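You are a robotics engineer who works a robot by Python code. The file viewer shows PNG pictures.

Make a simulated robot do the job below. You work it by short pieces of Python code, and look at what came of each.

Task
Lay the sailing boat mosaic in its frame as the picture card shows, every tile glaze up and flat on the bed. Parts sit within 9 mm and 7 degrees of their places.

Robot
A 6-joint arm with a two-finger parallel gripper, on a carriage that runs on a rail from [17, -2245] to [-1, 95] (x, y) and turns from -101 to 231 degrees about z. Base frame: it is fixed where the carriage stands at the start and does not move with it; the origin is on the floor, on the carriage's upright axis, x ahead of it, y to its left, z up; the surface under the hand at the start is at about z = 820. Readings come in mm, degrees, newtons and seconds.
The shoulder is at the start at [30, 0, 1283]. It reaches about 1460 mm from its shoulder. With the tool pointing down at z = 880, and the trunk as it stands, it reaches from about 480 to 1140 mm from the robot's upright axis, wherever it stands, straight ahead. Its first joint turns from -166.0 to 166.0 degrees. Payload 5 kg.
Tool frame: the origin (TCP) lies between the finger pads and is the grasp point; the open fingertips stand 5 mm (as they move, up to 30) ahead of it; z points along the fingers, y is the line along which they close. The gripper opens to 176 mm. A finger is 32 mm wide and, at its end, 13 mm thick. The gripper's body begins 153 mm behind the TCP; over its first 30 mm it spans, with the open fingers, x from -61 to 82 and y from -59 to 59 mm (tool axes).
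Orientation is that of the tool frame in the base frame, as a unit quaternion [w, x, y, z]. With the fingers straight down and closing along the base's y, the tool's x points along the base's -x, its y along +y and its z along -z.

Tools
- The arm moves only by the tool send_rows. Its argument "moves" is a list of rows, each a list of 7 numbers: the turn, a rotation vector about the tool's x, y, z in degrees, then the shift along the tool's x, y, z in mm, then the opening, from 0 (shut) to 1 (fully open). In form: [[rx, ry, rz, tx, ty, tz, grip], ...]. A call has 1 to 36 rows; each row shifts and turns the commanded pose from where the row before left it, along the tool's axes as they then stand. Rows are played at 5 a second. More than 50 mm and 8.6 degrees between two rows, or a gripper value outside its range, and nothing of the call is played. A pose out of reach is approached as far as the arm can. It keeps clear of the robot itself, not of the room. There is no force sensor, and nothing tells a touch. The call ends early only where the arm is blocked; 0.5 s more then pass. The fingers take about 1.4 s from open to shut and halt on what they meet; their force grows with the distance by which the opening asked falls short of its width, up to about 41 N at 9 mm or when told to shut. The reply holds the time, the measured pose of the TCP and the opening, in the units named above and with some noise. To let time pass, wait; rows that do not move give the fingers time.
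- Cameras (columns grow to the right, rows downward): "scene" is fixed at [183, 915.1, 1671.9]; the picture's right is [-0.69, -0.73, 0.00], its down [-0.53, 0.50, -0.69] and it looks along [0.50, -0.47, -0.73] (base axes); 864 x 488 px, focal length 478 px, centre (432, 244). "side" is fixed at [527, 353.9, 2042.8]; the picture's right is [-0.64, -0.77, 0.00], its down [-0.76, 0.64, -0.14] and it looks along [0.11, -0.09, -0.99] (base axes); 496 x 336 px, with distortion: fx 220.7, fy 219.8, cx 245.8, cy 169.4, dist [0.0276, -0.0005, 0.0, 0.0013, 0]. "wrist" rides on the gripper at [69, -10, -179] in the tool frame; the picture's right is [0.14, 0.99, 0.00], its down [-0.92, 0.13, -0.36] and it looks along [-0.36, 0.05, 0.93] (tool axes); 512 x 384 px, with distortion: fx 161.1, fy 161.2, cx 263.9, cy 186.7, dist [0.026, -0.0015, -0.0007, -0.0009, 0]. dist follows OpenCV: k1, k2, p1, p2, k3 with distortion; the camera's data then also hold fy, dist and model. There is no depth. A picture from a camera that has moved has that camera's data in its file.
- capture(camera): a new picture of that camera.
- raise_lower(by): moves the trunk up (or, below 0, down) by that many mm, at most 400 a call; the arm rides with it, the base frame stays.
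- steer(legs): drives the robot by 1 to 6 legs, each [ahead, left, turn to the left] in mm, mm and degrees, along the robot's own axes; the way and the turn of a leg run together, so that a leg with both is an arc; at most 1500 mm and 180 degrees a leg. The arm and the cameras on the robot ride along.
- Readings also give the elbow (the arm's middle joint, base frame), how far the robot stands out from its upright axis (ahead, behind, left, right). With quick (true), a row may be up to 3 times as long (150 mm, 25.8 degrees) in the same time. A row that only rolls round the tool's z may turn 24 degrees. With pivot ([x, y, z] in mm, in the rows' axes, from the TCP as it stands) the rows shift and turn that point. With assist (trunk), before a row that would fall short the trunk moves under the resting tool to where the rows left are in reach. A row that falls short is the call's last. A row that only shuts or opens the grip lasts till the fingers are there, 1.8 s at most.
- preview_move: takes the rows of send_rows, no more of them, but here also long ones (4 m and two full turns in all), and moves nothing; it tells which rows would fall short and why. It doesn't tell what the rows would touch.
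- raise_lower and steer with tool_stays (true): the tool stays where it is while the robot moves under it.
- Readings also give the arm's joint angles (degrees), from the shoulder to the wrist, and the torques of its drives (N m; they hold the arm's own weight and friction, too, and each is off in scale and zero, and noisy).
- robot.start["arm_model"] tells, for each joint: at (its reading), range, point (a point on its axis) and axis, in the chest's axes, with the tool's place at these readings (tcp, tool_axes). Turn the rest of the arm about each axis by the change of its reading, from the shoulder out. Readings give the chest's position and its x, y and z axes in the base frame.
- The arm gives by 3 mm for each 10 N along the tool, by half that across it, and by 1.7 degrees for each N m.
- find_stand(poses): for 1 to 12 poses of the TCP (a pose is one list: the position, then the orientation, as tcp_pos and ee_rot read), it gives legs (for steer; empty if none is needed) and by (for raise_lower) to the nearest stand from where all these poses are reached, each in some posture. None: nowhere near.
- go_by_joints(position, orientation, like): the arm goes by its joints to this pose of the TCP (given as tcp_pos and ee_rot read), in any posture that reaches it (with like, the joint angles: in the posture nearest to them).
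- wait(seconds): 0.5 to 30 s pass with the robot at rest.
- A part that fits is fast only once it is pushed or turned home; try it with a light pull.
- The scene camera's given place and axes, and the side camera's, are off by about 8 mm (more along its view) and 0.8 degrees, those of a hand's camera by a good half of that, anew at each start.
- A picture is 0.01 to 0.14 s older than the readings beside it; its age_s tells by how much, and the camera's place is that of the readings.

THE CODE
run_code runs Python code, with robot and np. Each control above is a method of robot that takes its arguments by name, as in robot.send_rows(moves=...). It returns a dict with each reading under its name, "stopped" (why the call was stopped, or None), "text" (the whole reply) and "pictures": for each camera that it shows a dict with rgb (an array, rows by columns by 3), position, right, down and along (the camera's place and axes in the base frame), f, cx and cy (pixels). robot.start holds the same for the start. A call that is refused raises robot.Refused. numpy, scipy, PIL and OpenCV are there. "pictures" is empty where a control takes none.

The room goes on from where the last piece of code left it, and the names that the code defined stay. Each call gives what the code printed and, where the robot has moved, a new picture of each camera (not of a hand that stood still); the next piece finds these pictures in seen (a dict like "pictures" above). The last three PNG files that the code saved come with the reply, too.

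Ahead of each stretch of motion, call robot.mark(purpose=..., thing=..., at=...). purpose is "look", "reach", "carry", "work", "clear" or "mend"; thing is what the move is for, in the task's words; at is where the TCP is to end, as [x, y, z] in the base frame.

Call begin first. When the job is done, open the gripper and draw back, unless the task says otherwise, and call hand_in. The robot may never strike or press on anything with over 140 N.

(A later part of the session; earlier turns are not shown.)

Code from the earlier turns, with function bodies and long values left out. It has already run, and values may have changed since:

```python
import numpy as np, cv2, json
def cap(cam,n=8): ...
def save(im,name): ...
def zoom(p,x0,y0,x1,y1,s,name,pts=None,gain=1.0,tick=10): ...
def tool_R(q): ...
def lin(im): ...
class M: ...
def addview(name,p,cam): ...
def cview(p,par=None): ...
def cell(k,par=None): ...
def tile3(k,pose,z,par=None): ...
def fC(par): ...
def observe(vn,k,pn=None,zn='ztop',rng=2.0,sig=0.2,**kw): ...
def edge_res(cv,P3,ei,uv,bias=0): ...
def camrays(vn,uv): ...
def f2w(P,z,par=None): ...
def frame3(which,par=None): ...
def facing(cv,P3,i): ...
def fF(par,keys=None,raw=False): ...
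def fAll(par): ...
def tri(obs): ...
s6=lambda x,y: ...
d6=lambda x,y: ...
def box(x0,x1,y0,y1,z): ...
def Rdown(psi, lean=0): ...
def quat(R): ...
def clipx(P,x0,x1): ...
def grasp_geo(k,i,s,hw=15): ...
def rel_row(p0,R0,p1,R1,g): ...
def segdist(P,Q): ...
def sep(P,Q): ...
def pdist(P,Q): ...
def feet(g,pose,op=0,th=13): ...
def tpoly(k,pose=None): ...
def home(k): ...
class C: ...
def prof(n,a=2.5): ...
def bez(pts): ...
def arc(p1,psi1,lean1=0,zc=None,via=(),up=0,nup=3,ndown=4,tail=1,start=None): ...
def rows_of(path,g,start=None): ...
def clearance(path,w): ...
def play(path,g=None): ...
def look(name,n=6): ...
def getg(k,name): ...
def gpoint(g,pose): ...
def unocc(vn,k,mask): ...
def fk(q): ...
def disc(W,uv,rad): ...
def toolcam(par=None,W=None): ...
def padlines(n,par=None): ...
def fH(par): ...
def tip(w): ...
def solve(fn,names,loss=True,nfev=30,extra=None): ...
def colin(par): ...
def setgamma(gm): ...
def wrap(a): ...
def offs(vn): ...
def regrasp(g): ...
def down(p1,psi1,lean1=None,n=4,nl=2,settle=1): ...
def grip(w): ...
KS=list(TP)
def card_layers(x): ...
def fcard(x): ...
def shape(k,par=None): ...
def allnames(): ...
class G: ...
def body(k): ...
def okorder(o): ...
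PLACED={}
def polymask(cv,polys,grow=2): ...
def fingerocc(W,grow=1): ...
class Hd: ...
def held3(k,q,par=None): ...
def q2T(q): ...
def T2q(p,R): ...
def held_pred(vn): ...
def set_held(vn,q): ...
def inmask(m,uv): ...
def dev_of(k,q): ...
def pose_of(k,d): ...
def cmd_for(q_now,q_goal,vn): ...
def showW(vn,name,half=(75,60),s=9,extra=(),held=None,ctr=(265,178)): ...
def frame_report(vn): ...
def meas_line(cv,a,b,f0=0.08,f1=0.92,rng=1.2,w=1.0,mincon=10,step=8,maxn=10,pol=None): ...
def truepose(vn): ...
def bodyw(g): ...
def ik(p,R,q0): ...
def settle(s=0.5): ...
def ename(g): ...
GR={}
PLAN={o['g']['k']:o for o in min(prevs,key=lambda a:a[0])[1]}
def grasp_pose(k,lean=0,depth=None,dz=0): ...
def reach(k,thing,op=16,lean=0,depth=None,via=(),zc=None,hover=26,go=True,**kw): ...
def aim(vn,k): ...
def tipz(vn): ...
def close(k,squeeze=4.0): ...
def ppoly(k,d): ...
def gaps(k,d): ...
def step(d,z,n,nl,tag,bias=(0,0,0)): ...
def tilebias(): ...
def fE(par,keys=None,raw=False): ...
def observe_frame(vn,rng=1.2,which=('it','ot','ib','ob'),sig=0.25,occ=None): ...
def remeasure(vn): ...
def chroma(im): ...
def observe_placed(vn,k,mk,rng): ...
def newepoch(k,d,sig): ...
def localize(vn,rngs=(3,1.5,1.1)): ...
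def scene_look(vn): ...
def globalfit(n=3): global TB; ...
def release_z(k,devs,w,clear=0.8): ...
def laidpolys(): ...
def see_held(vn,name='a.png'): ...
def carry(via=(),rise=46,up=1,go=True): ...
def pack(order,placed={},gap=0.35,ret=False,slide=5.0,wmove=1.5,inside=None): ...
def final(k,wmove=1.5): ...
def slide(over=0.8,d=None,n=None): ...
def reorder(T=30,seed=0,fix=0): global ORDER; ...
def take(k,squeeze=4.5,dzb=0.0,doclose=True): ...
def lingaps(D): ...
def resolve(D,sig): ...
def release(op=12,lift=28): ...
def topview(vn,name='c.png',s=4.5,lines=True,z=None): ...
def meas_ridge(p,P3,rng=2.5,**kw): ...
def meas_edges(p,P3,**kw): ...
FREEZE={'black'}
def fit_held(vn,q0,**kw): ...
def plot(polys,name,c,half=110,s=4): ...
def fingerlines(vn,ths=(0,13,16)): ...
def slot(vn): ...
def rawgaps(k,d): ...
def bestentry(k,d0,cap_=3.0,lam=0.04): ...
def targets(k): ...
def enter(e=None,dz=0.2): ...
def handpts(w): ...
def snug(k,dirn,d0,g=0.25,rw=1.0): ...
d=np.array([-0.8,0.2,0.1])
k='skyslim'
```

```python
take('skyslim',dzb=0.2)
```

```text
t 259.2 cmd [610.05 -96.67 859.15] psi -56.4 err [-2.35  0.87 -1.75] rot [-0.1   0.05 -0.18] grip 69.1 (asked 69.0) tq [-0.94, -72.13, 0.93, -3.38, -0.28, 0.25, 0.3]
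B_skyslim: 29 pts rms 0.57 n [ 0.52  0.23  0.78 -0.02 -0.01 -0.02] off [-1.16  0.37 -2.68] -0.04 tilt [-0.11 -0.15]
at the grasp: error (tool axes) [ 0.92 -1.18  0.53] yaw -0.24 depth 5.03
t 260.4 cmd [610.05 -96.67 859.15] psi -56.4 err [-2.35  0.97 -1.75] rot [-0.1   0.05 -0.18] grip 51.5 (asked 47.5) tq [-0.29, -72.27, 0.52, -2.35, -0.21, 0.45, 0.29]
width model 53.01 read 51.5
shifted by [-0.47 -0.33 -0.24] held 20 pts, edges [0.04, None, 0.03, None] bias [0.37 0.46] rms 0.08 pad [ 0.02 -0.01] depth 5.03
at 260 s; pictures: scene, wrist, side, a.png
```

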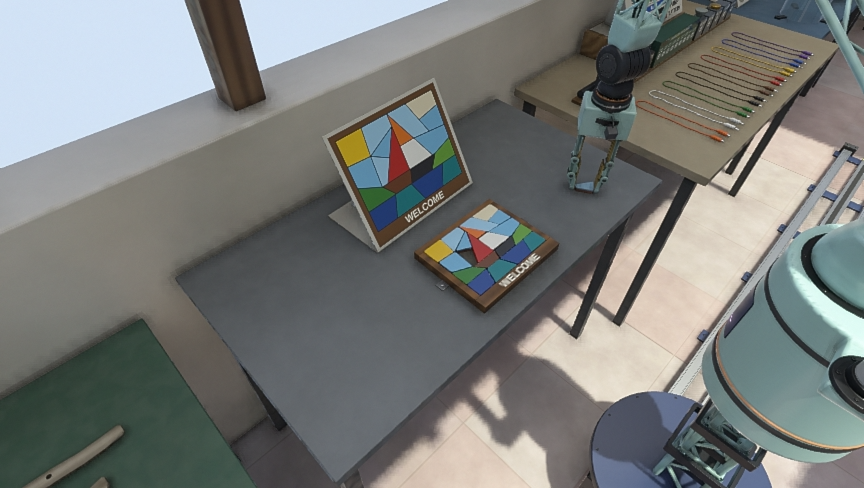

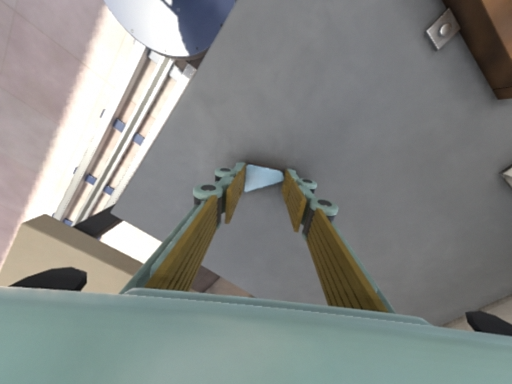

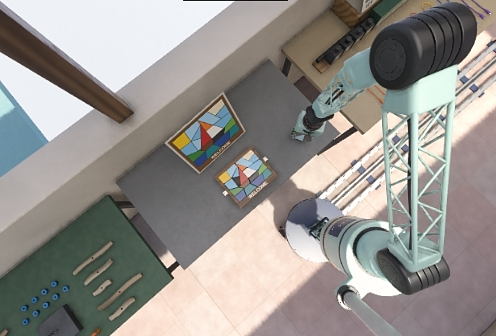

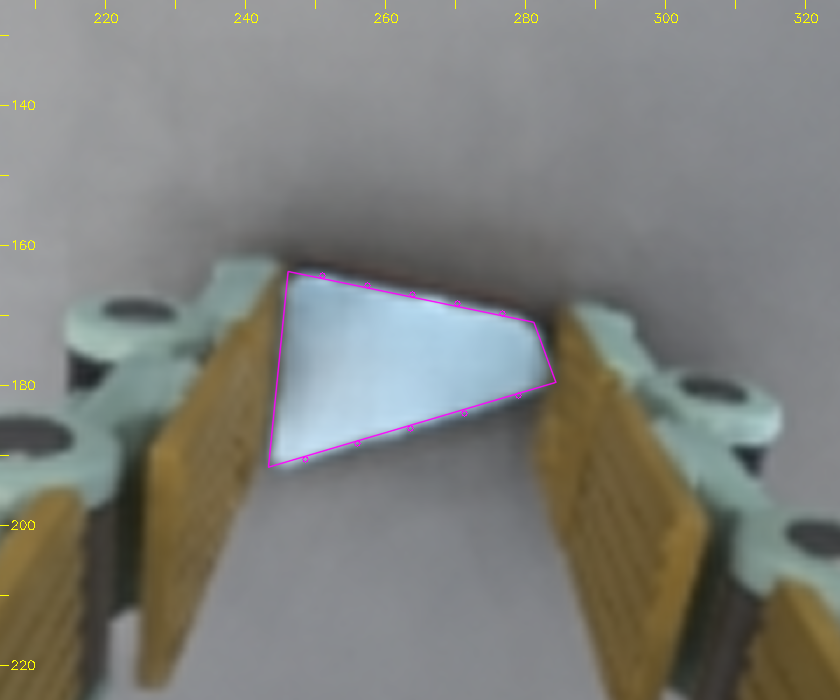

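```python
FREEZE.add('skyslim')
def targets(k):
    Hd.e=np.zeros(3); Hd.e=bestentry(k,np.array([2.4,-0.4,0.3]),cap_=5,lam=0.02); Hd.d=Hd.e.copy()
C.offF=np.array([-1.2,-0.6,-1.3]); carry()
```

```text
entry [ 2.46 -0.4   0.29] {'yellow': 4.7, 'skyTL': 2.4, 'dgreen': 3.5, 'brown': 2.5, 'red': 2.6, 'skytri': 2.8, 'skyL': 2.9}
release z 850.1353275589736
{'card': 134, 'wall': 383, 'table2': 252, 'j7': (-40, 38), 'rows': 20}
t 264.7 cmd [642.56 336.48 887.27] psi 61.5 err [-2.36  0.12 -2.27] rot [ 0.18 -0.3   0.16] grip 51.5 (asked 47.5) tq [-0.38, -74.66, -0.54, -3.61, -0.35, 0.11, 0.52]
H_skyslim: 49 pts rms 0.68 n [ 0.72 -1.26 -0.23  0.09 -0.06 -0.02] off [-0.69  0.37 -1.59] 0.17 tilt [ 0.18 -0.26]
  slip [0. 0. 0.] frozen
  dev [1.64 0.18 0.4 ] gaps {'yellow': 3.6, 'skyTL': 1.6, 'dgreen': 3.3, 'brown': 3.0, 'red': 3.7, 'skytri': 2.8, 'skyL': 1.9} top z 860.63 release z 850.14
at 265 s; pictures: scene, wrist, side, a.png
```

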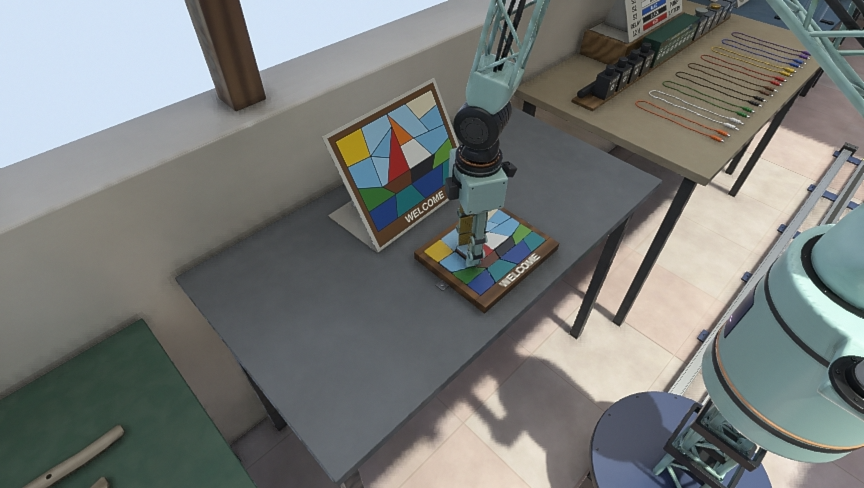

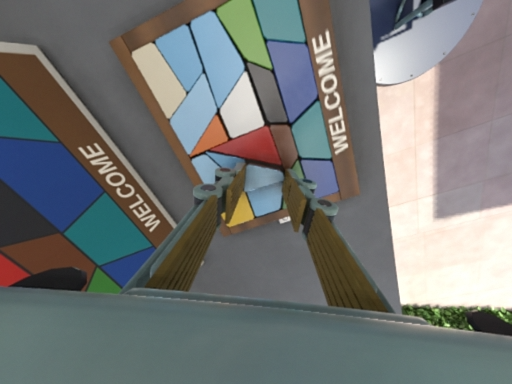

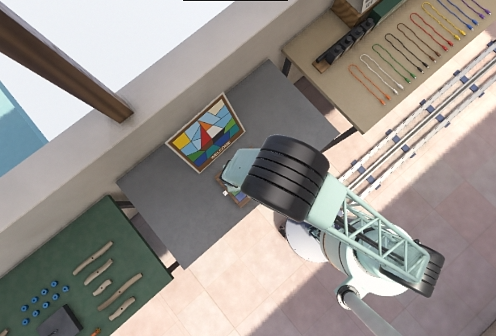

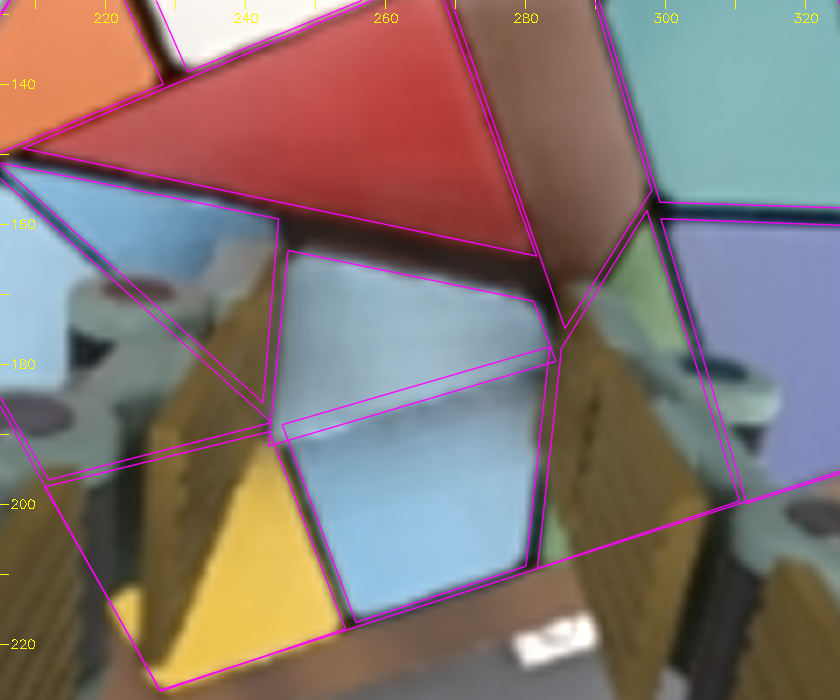

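```python
dd=step(Hd.e,857.4,2,2,'K',bias=np.array([0.7,-0.2,0]))
```

```text
step [ 0.14 -1.01 -3.23] -0.21
t 265.5 cmd [642.7  335.47 884.04] psi 61.3 err [-1.3   1.43 -2.54] rot [ 0.12 -0.2   0.36] grip 51.5 (asked 47.5) tq [-0.92, -74.53, -1.32, -4.87, -0.45, 0.16, 0.34]
K_skyslim: 48 pts rms 0.66 n [ 0.01 -0.41  0.88 -0.03 -0.09  0.01] off [ 0.47  0.48 -2.4 ] 0.36 tilt [ 0.25 -0.29]
  slip [0. 0. 0.] frozen
  dev [2.55 1.47 0.39] gaps {'yellow': 3.7, 'skyTL': 0.8, 'dgreen': 4.9, 'brown': 4.3, 'red': 3.6, 'skytri': 1.2, 'skyL': 2.8} top z 856.59 release z 850.14
missed by [0.09 1.87 0.1 ] -0.81
at 265 s; pictures: scene, wrist, side, a.png
```

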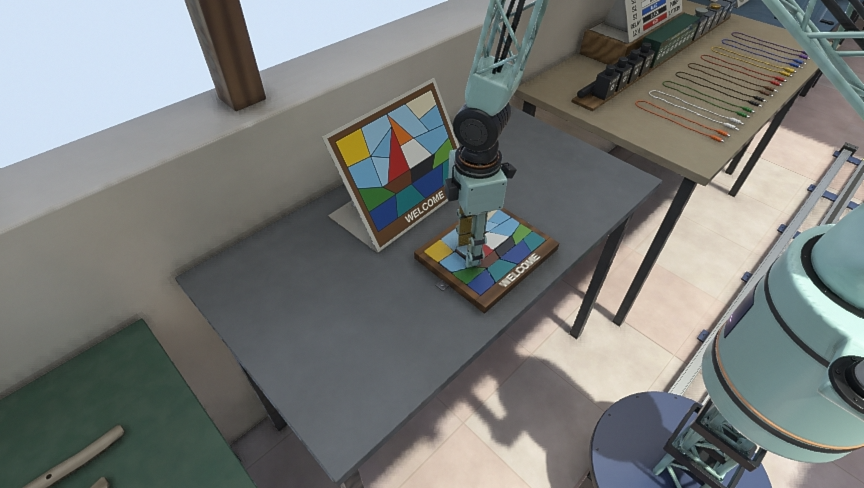

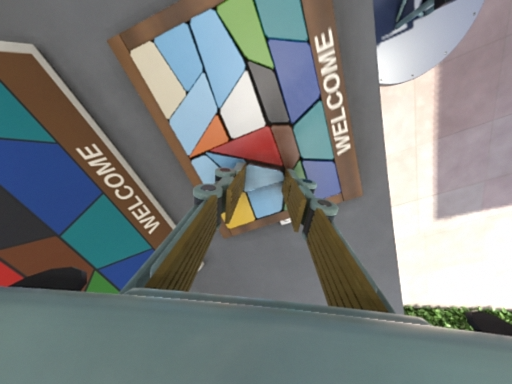

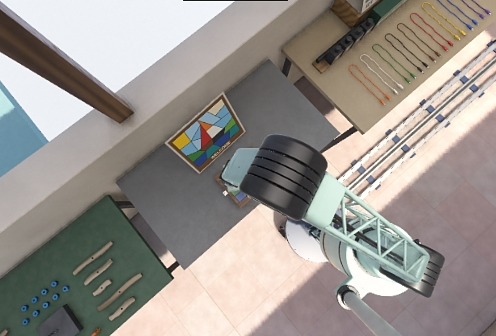

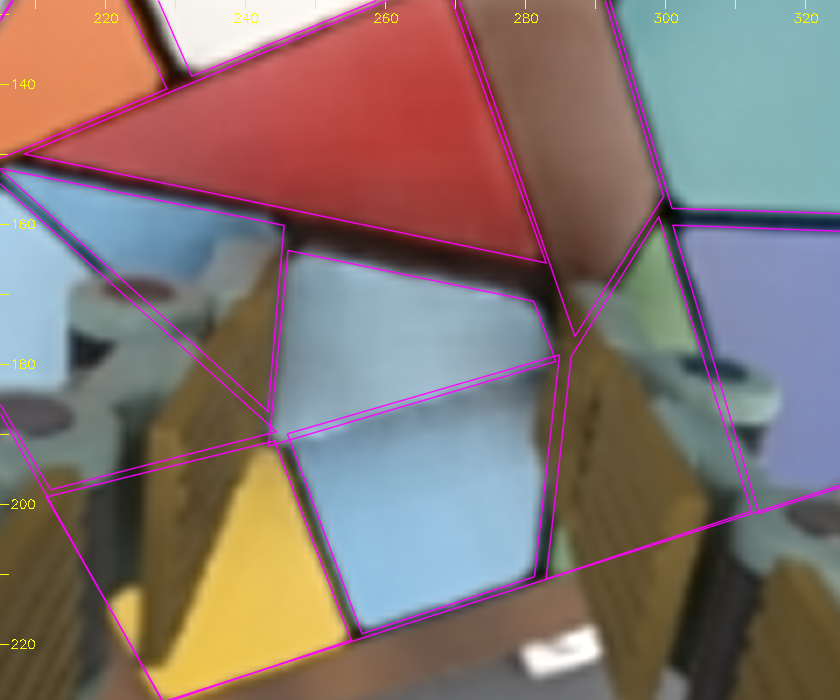

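```python
p1=C.p+[-1.0,0.0,-6.8]; robot.mark(purpose='carry',thing=C.thing,at=p1.round().tolist())
play(down(p1,C.psi,n=3,nl=1)); see_held('I_'+k)
```

```text
t 266.5 cmd [641.7  335.47 877.24] psi 61.3 err [-3.5   0.43 -1.14] rot [ 0.12 -0.2   0.36] grip 51.5 (asked 47.5) tq [-1.38, -73.96, -0.44, -4.1, -0.39, 0.2, 0.45]
I_skyslim: 46 pts rms 0.75 n [-0.36 -0.22 -0.01  0.01 -0.06  0.  ] off [-0.42  0.59 -1.42] 0.35 tilt [ 0.19 -0.18]
  slip [0. 0. 0.] frozen
  dev [ 2.42 -0.41  0.38] gaps {'yellow': 4.6, 'skyTL': 2.4, 'dgreen': 3.5, 'brown': 2.4, 'red': 2.7, 'skytri': 2.9, 'skyL': 2.8} top z 850.76 release z 850.14
at 267 s; pictures: scene, wrist, side, a.png
```

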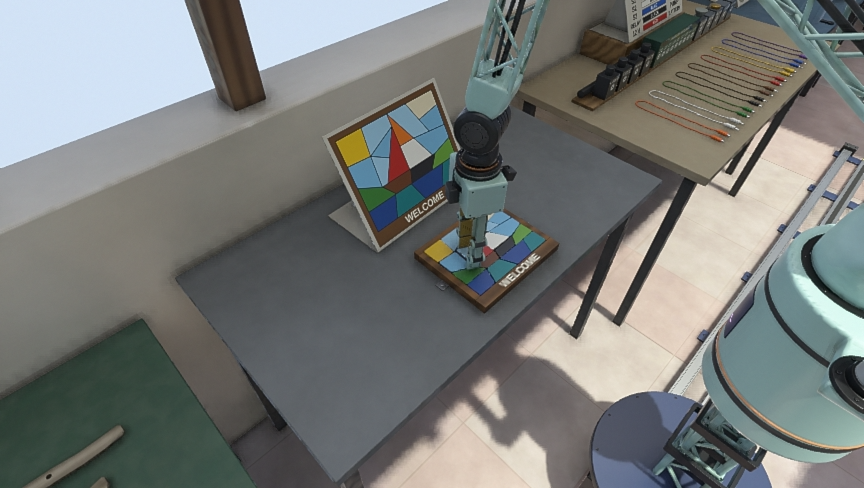

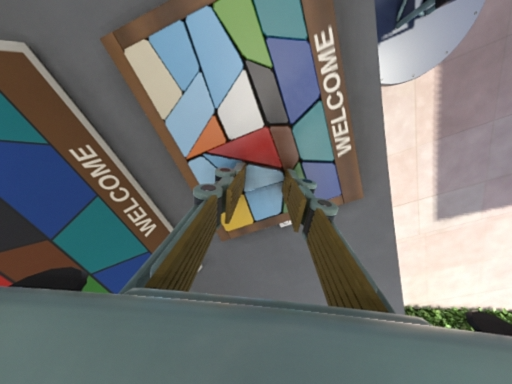

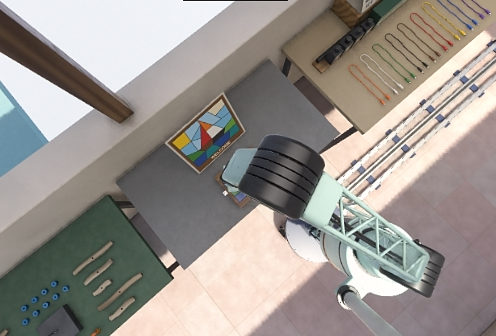

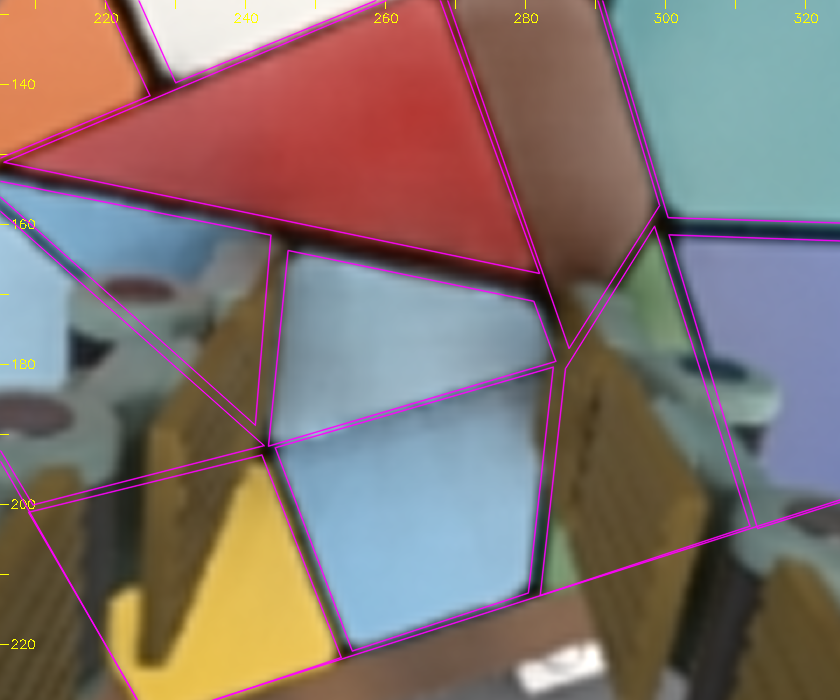

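```python
release(); topview('R_skyslim','c.png')
```

```text
t 268.3 cmd [641.7  335.47 905.24] psi 61.3 err [ 0.2   0.53 -2.04] rot [ 0.02 -0.26 -0.15] grip 63.4 (asked 63.5) tq [-1.17, -70.45, -0.21, -4.64, -0.35, 0.06, 0.43]
R_skyslim: 52 pts rms 0.73 n [-0.19  0.22 -0.28  0.02 -0.12 -0.05] off [-0.02 -0.33 -1.23] -0.16 tilt [ 0.17 -0.4 ]
skyslim lies at [ 2.42 -0.41  0.38] {'yellow': 4.6, 'skyTL': 2.4, 'dgreen': 3.5, 'brown': 2.4, 'red': 2.7, 'skytri': 2.9, 'skyL': 2.7}
at 268 s; pictures: scene, wrist, side, b.png, c.png
```

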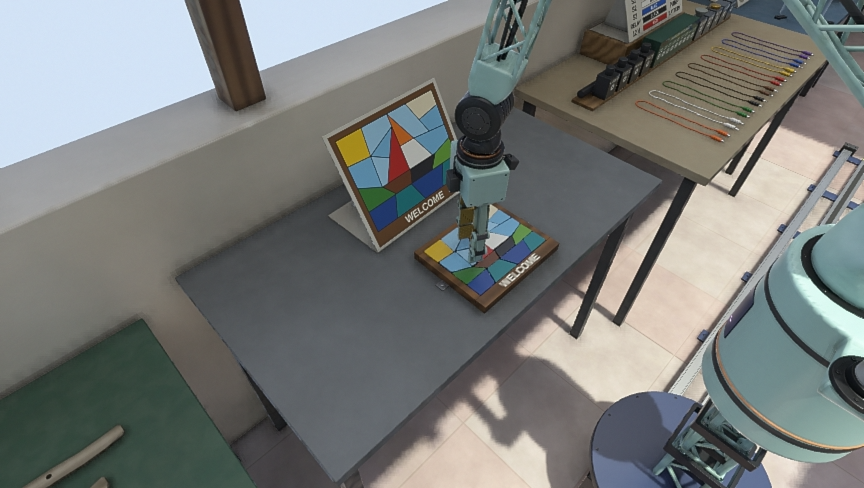

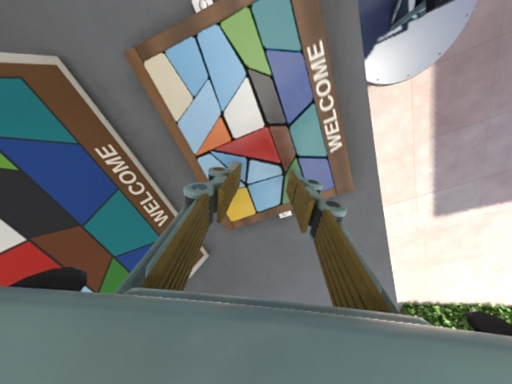

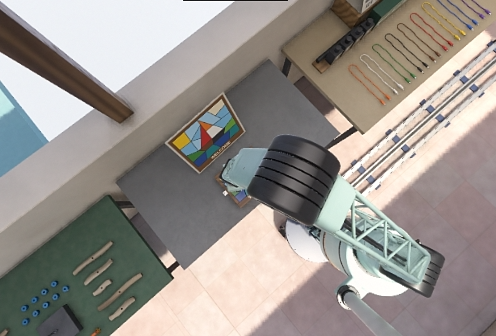

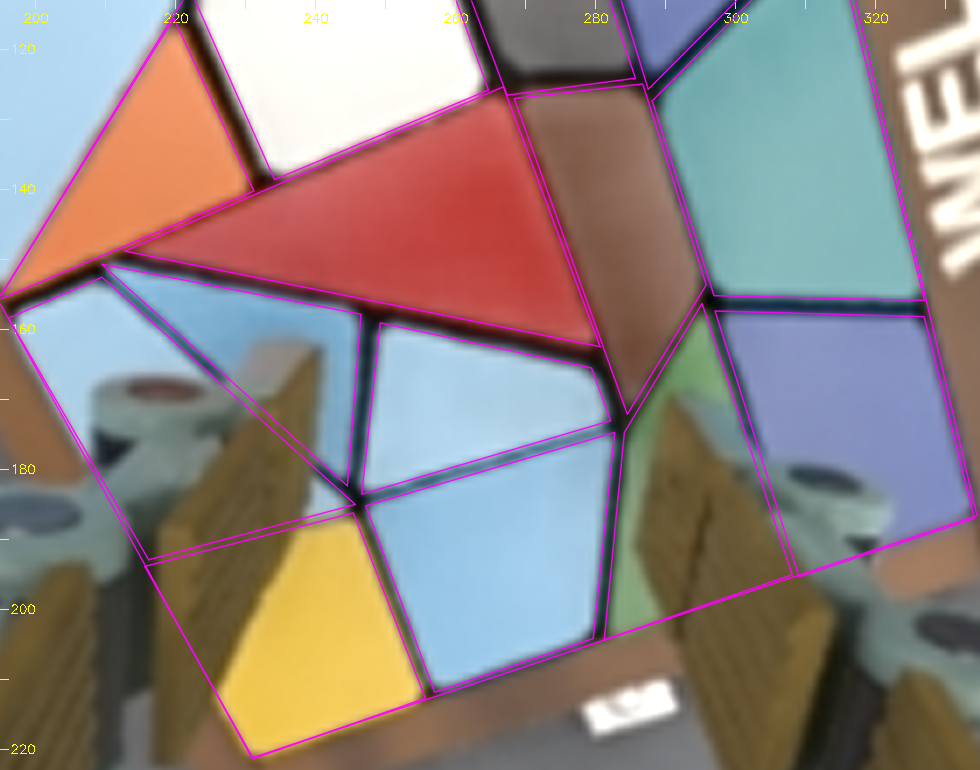

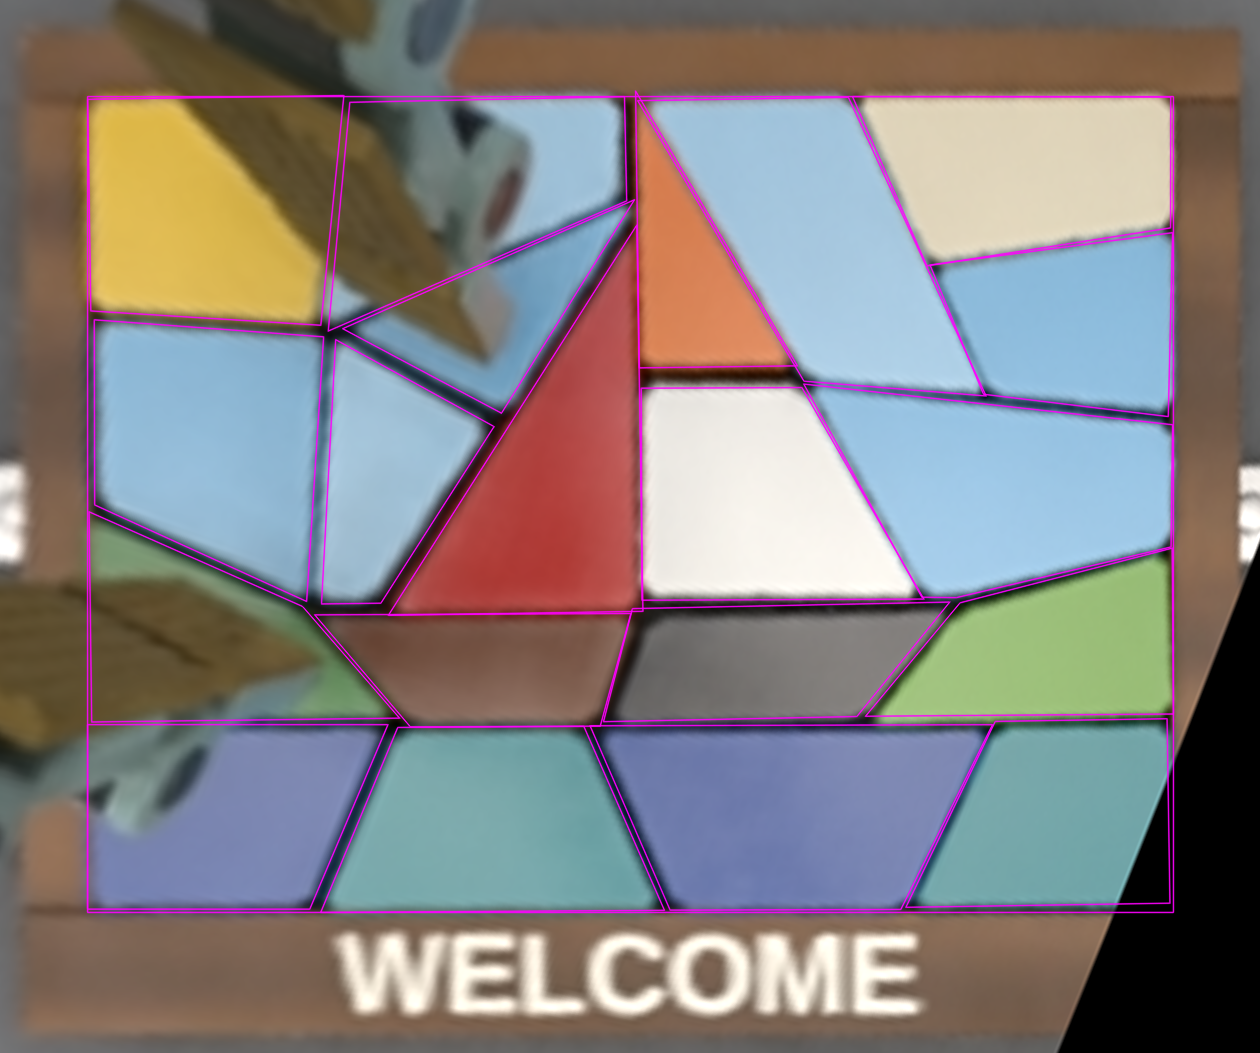

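```python
p1=np.array([615.,335.,1040.]); pa=[(C.p+(p1-C.p)*a,C.psi,0) for a in prof(6,2)]; pa.append(pa[-1]); print(clearance(pa,176))
robot.mark(purpose='clear',thing='mosaic',at=p1.tolist())
play(pa,np.minimum(np.linspace(C.g+0.12,1.1,len(pa)),1.0))
vn='END'; look(vn,10); localize(vn); topview(vn,'c.png',lines=False)
im=topview(vn,None,lines=False)
for j in KS: cv2.polylines(im,[np.round((ppoly(j,np.zeros(3))-[-140,112])*[4.5,-4.5]*16).astype(np.int32)],True,(255,0,255),1,cv2.LINE_AA,4)
save(im,'b.png')
for j in KS: print(j,'off %.1f mm %.1f deg'%(np.hypot(*PLACED[j][:2]),np.degrees(PLACED[j][2]/30)))
S=cap('scene',10); zoom(S,315,70,575,320,4,'a.png',[],gain=1.15)
```

```text
{'card': 99, 'wall': 347, 'table2': 660, 'j7': (-40, -39), 'rows': 7}
t 270.0 cmd [ 615.  335. 1040.] psi 61.3 err [-0.6  1.   1.9] rot [ 0.12 -0.2  -0.15] grip 175.3 (asked 176.0) tq [-0.82, -61.41, 0.76, -9.17, -0.29, 0.08, 0.38]
END: 59 pts rms 0.73 n [ 0.92  0.82 -1.94  0.01  0.01  0.15] off [-0.39  1.02  2.48] -0.11 tilt [ 0.29 -0.13]
yellow off 1.2 mm 0.9 deg
skyTL off 0.6 mm 1.2 deg
skytri off 3.5 mm 1.4 deg
skyslim off 2.5 mm 0.7 deg
skyL off 0.5 mm 0.1 deg
red off 3.8 mm 0.9 deg
orange off 4.1 mm 0.8 deg
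white off 2.0 mm 0.2 deg
skypar off 1.5 mm 0.9 deg
cream off 1.2 mm -0.1 deg
skyR off 1.6 mm -1.4 deg
skypent off 1.0 mm -0.8 deg
lgreen off 1.3 mm 0.4 deg
dgreen off 0.7 mm 0.7 deg
brown off 2.0 mm 0.2 deg
black off 0.3 mm 1.2 deg
navyL off 1.2 mm -0.0 deg
tealM off 0.9 mm 0.3 deg
navyM off 0.6 mm 0.2 deg
tealR off 0.5 mm 0.9 deg
at 270 s; pictures: scene, wrist, side, c.png, b.png, a.png
```

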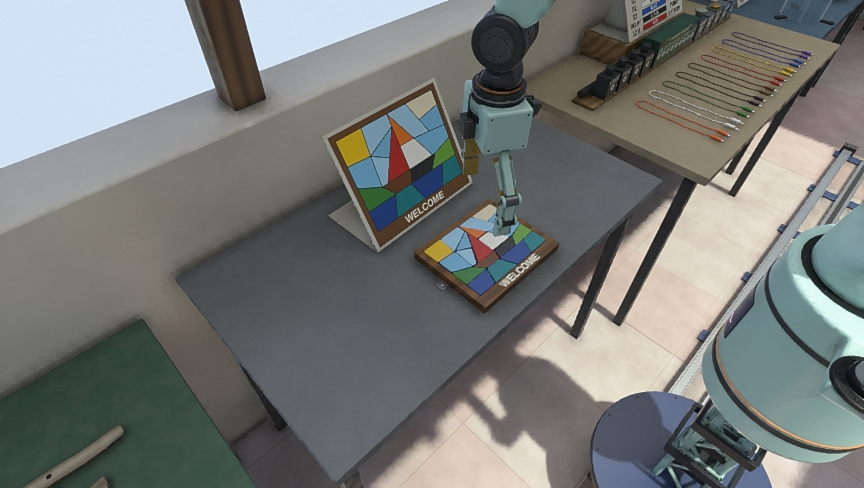

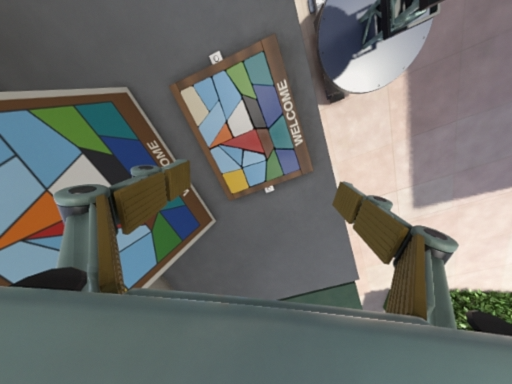

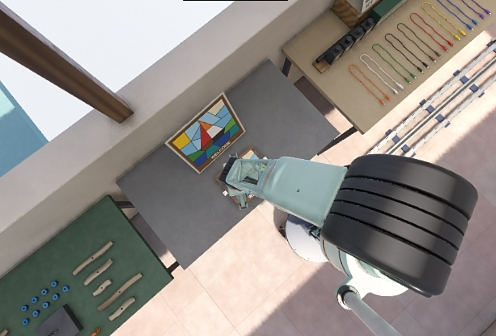

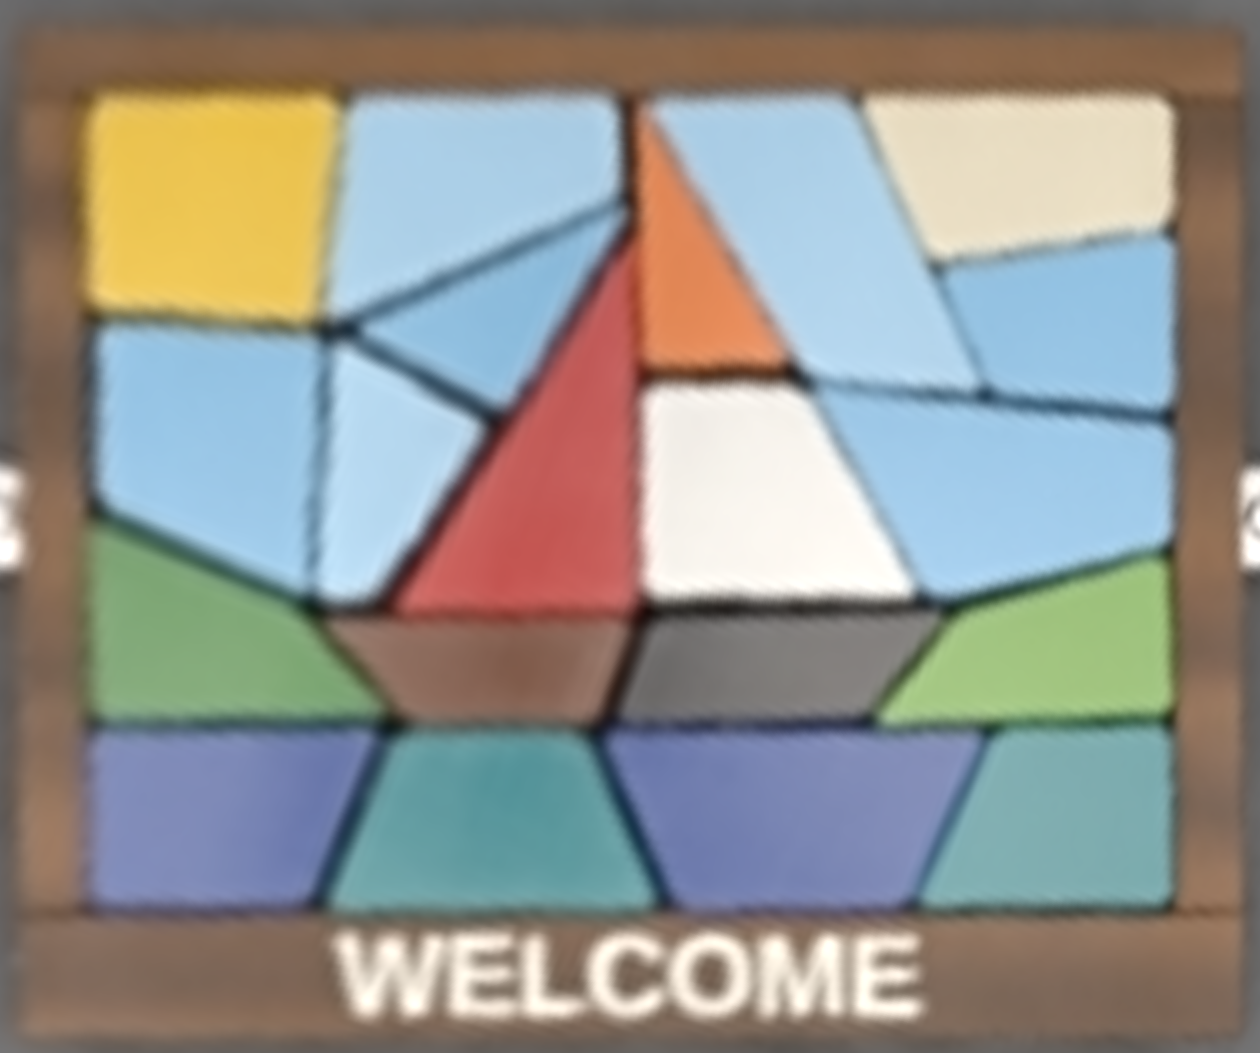

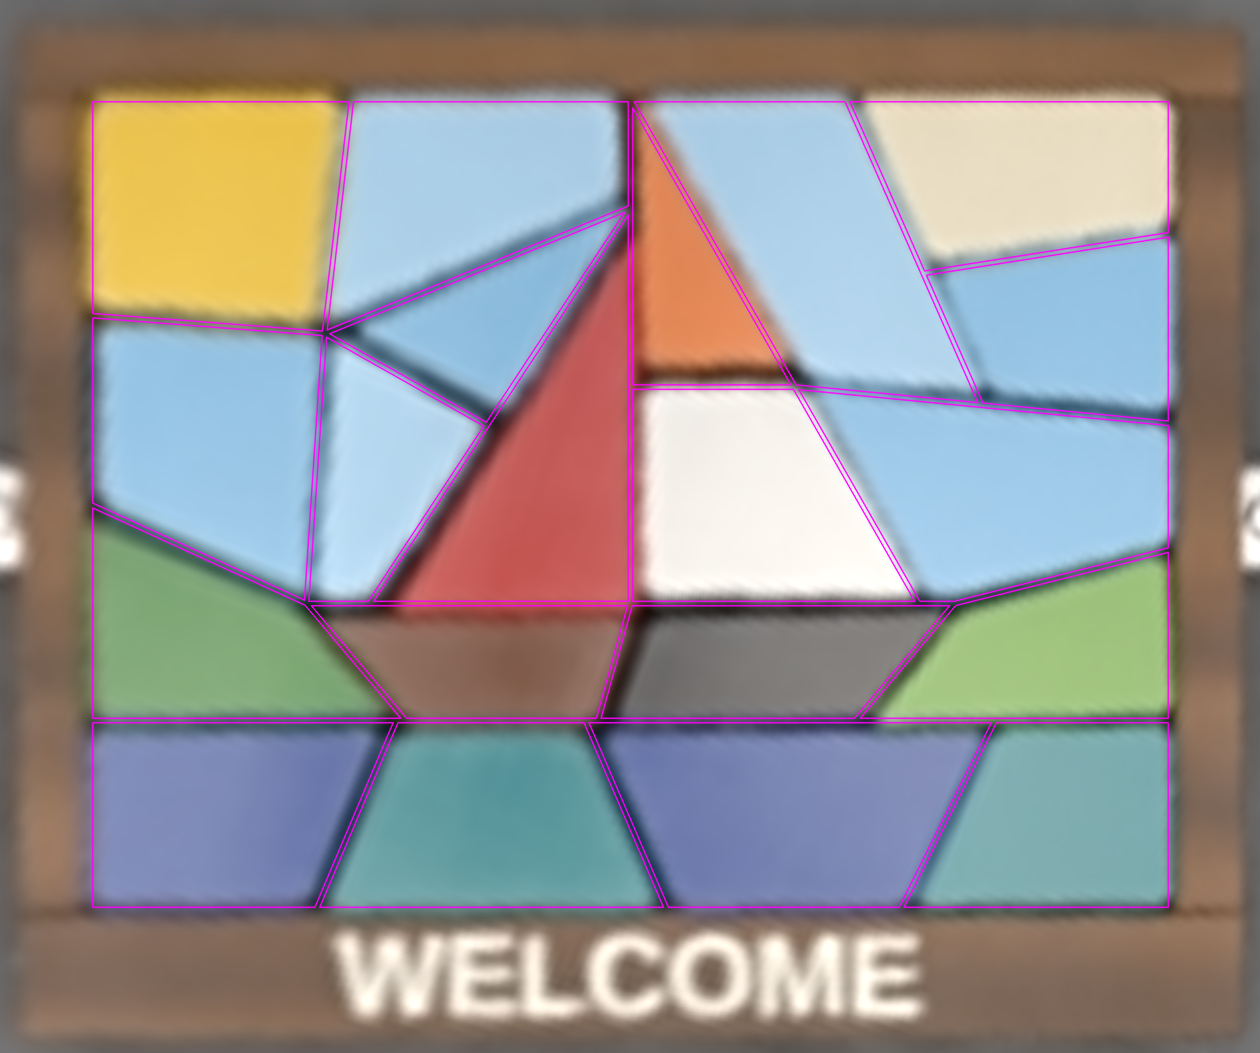

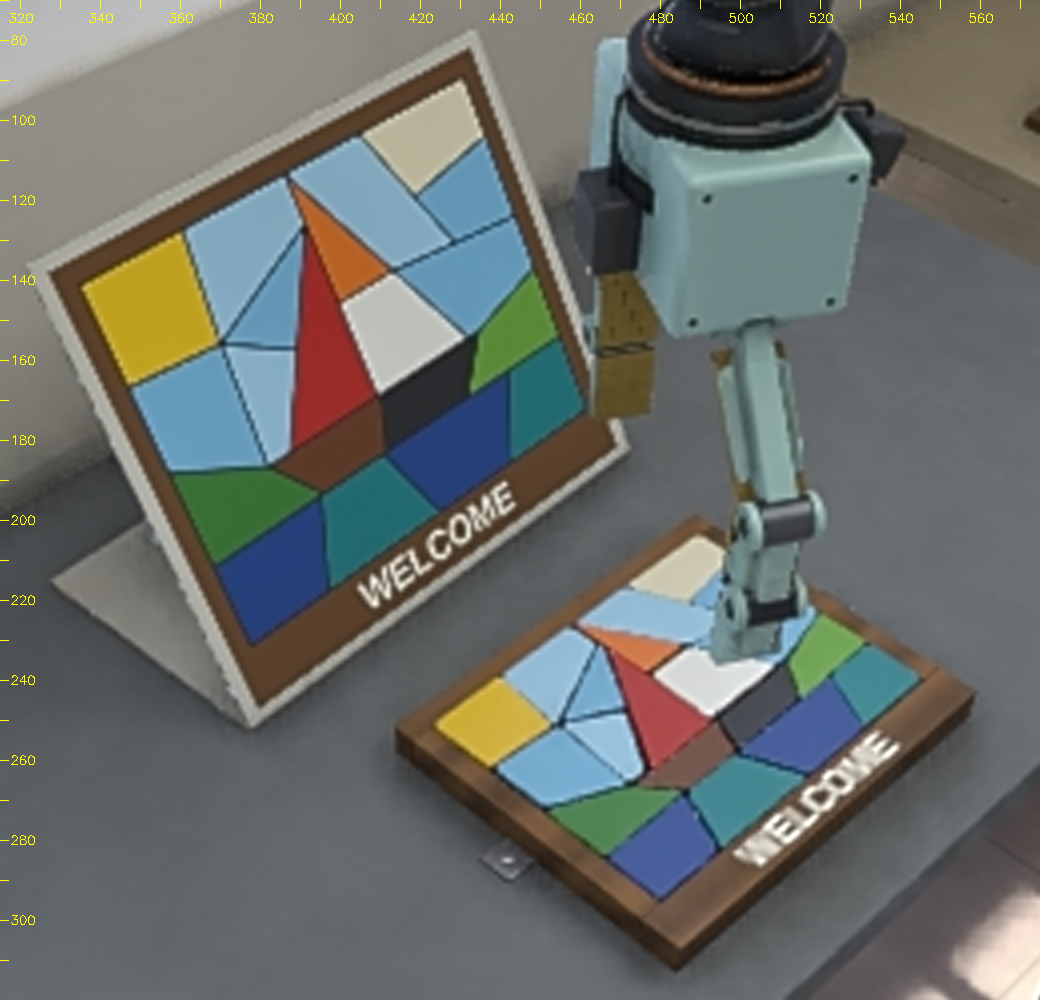

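Request:
hand_in()

```text
Handed in.
```

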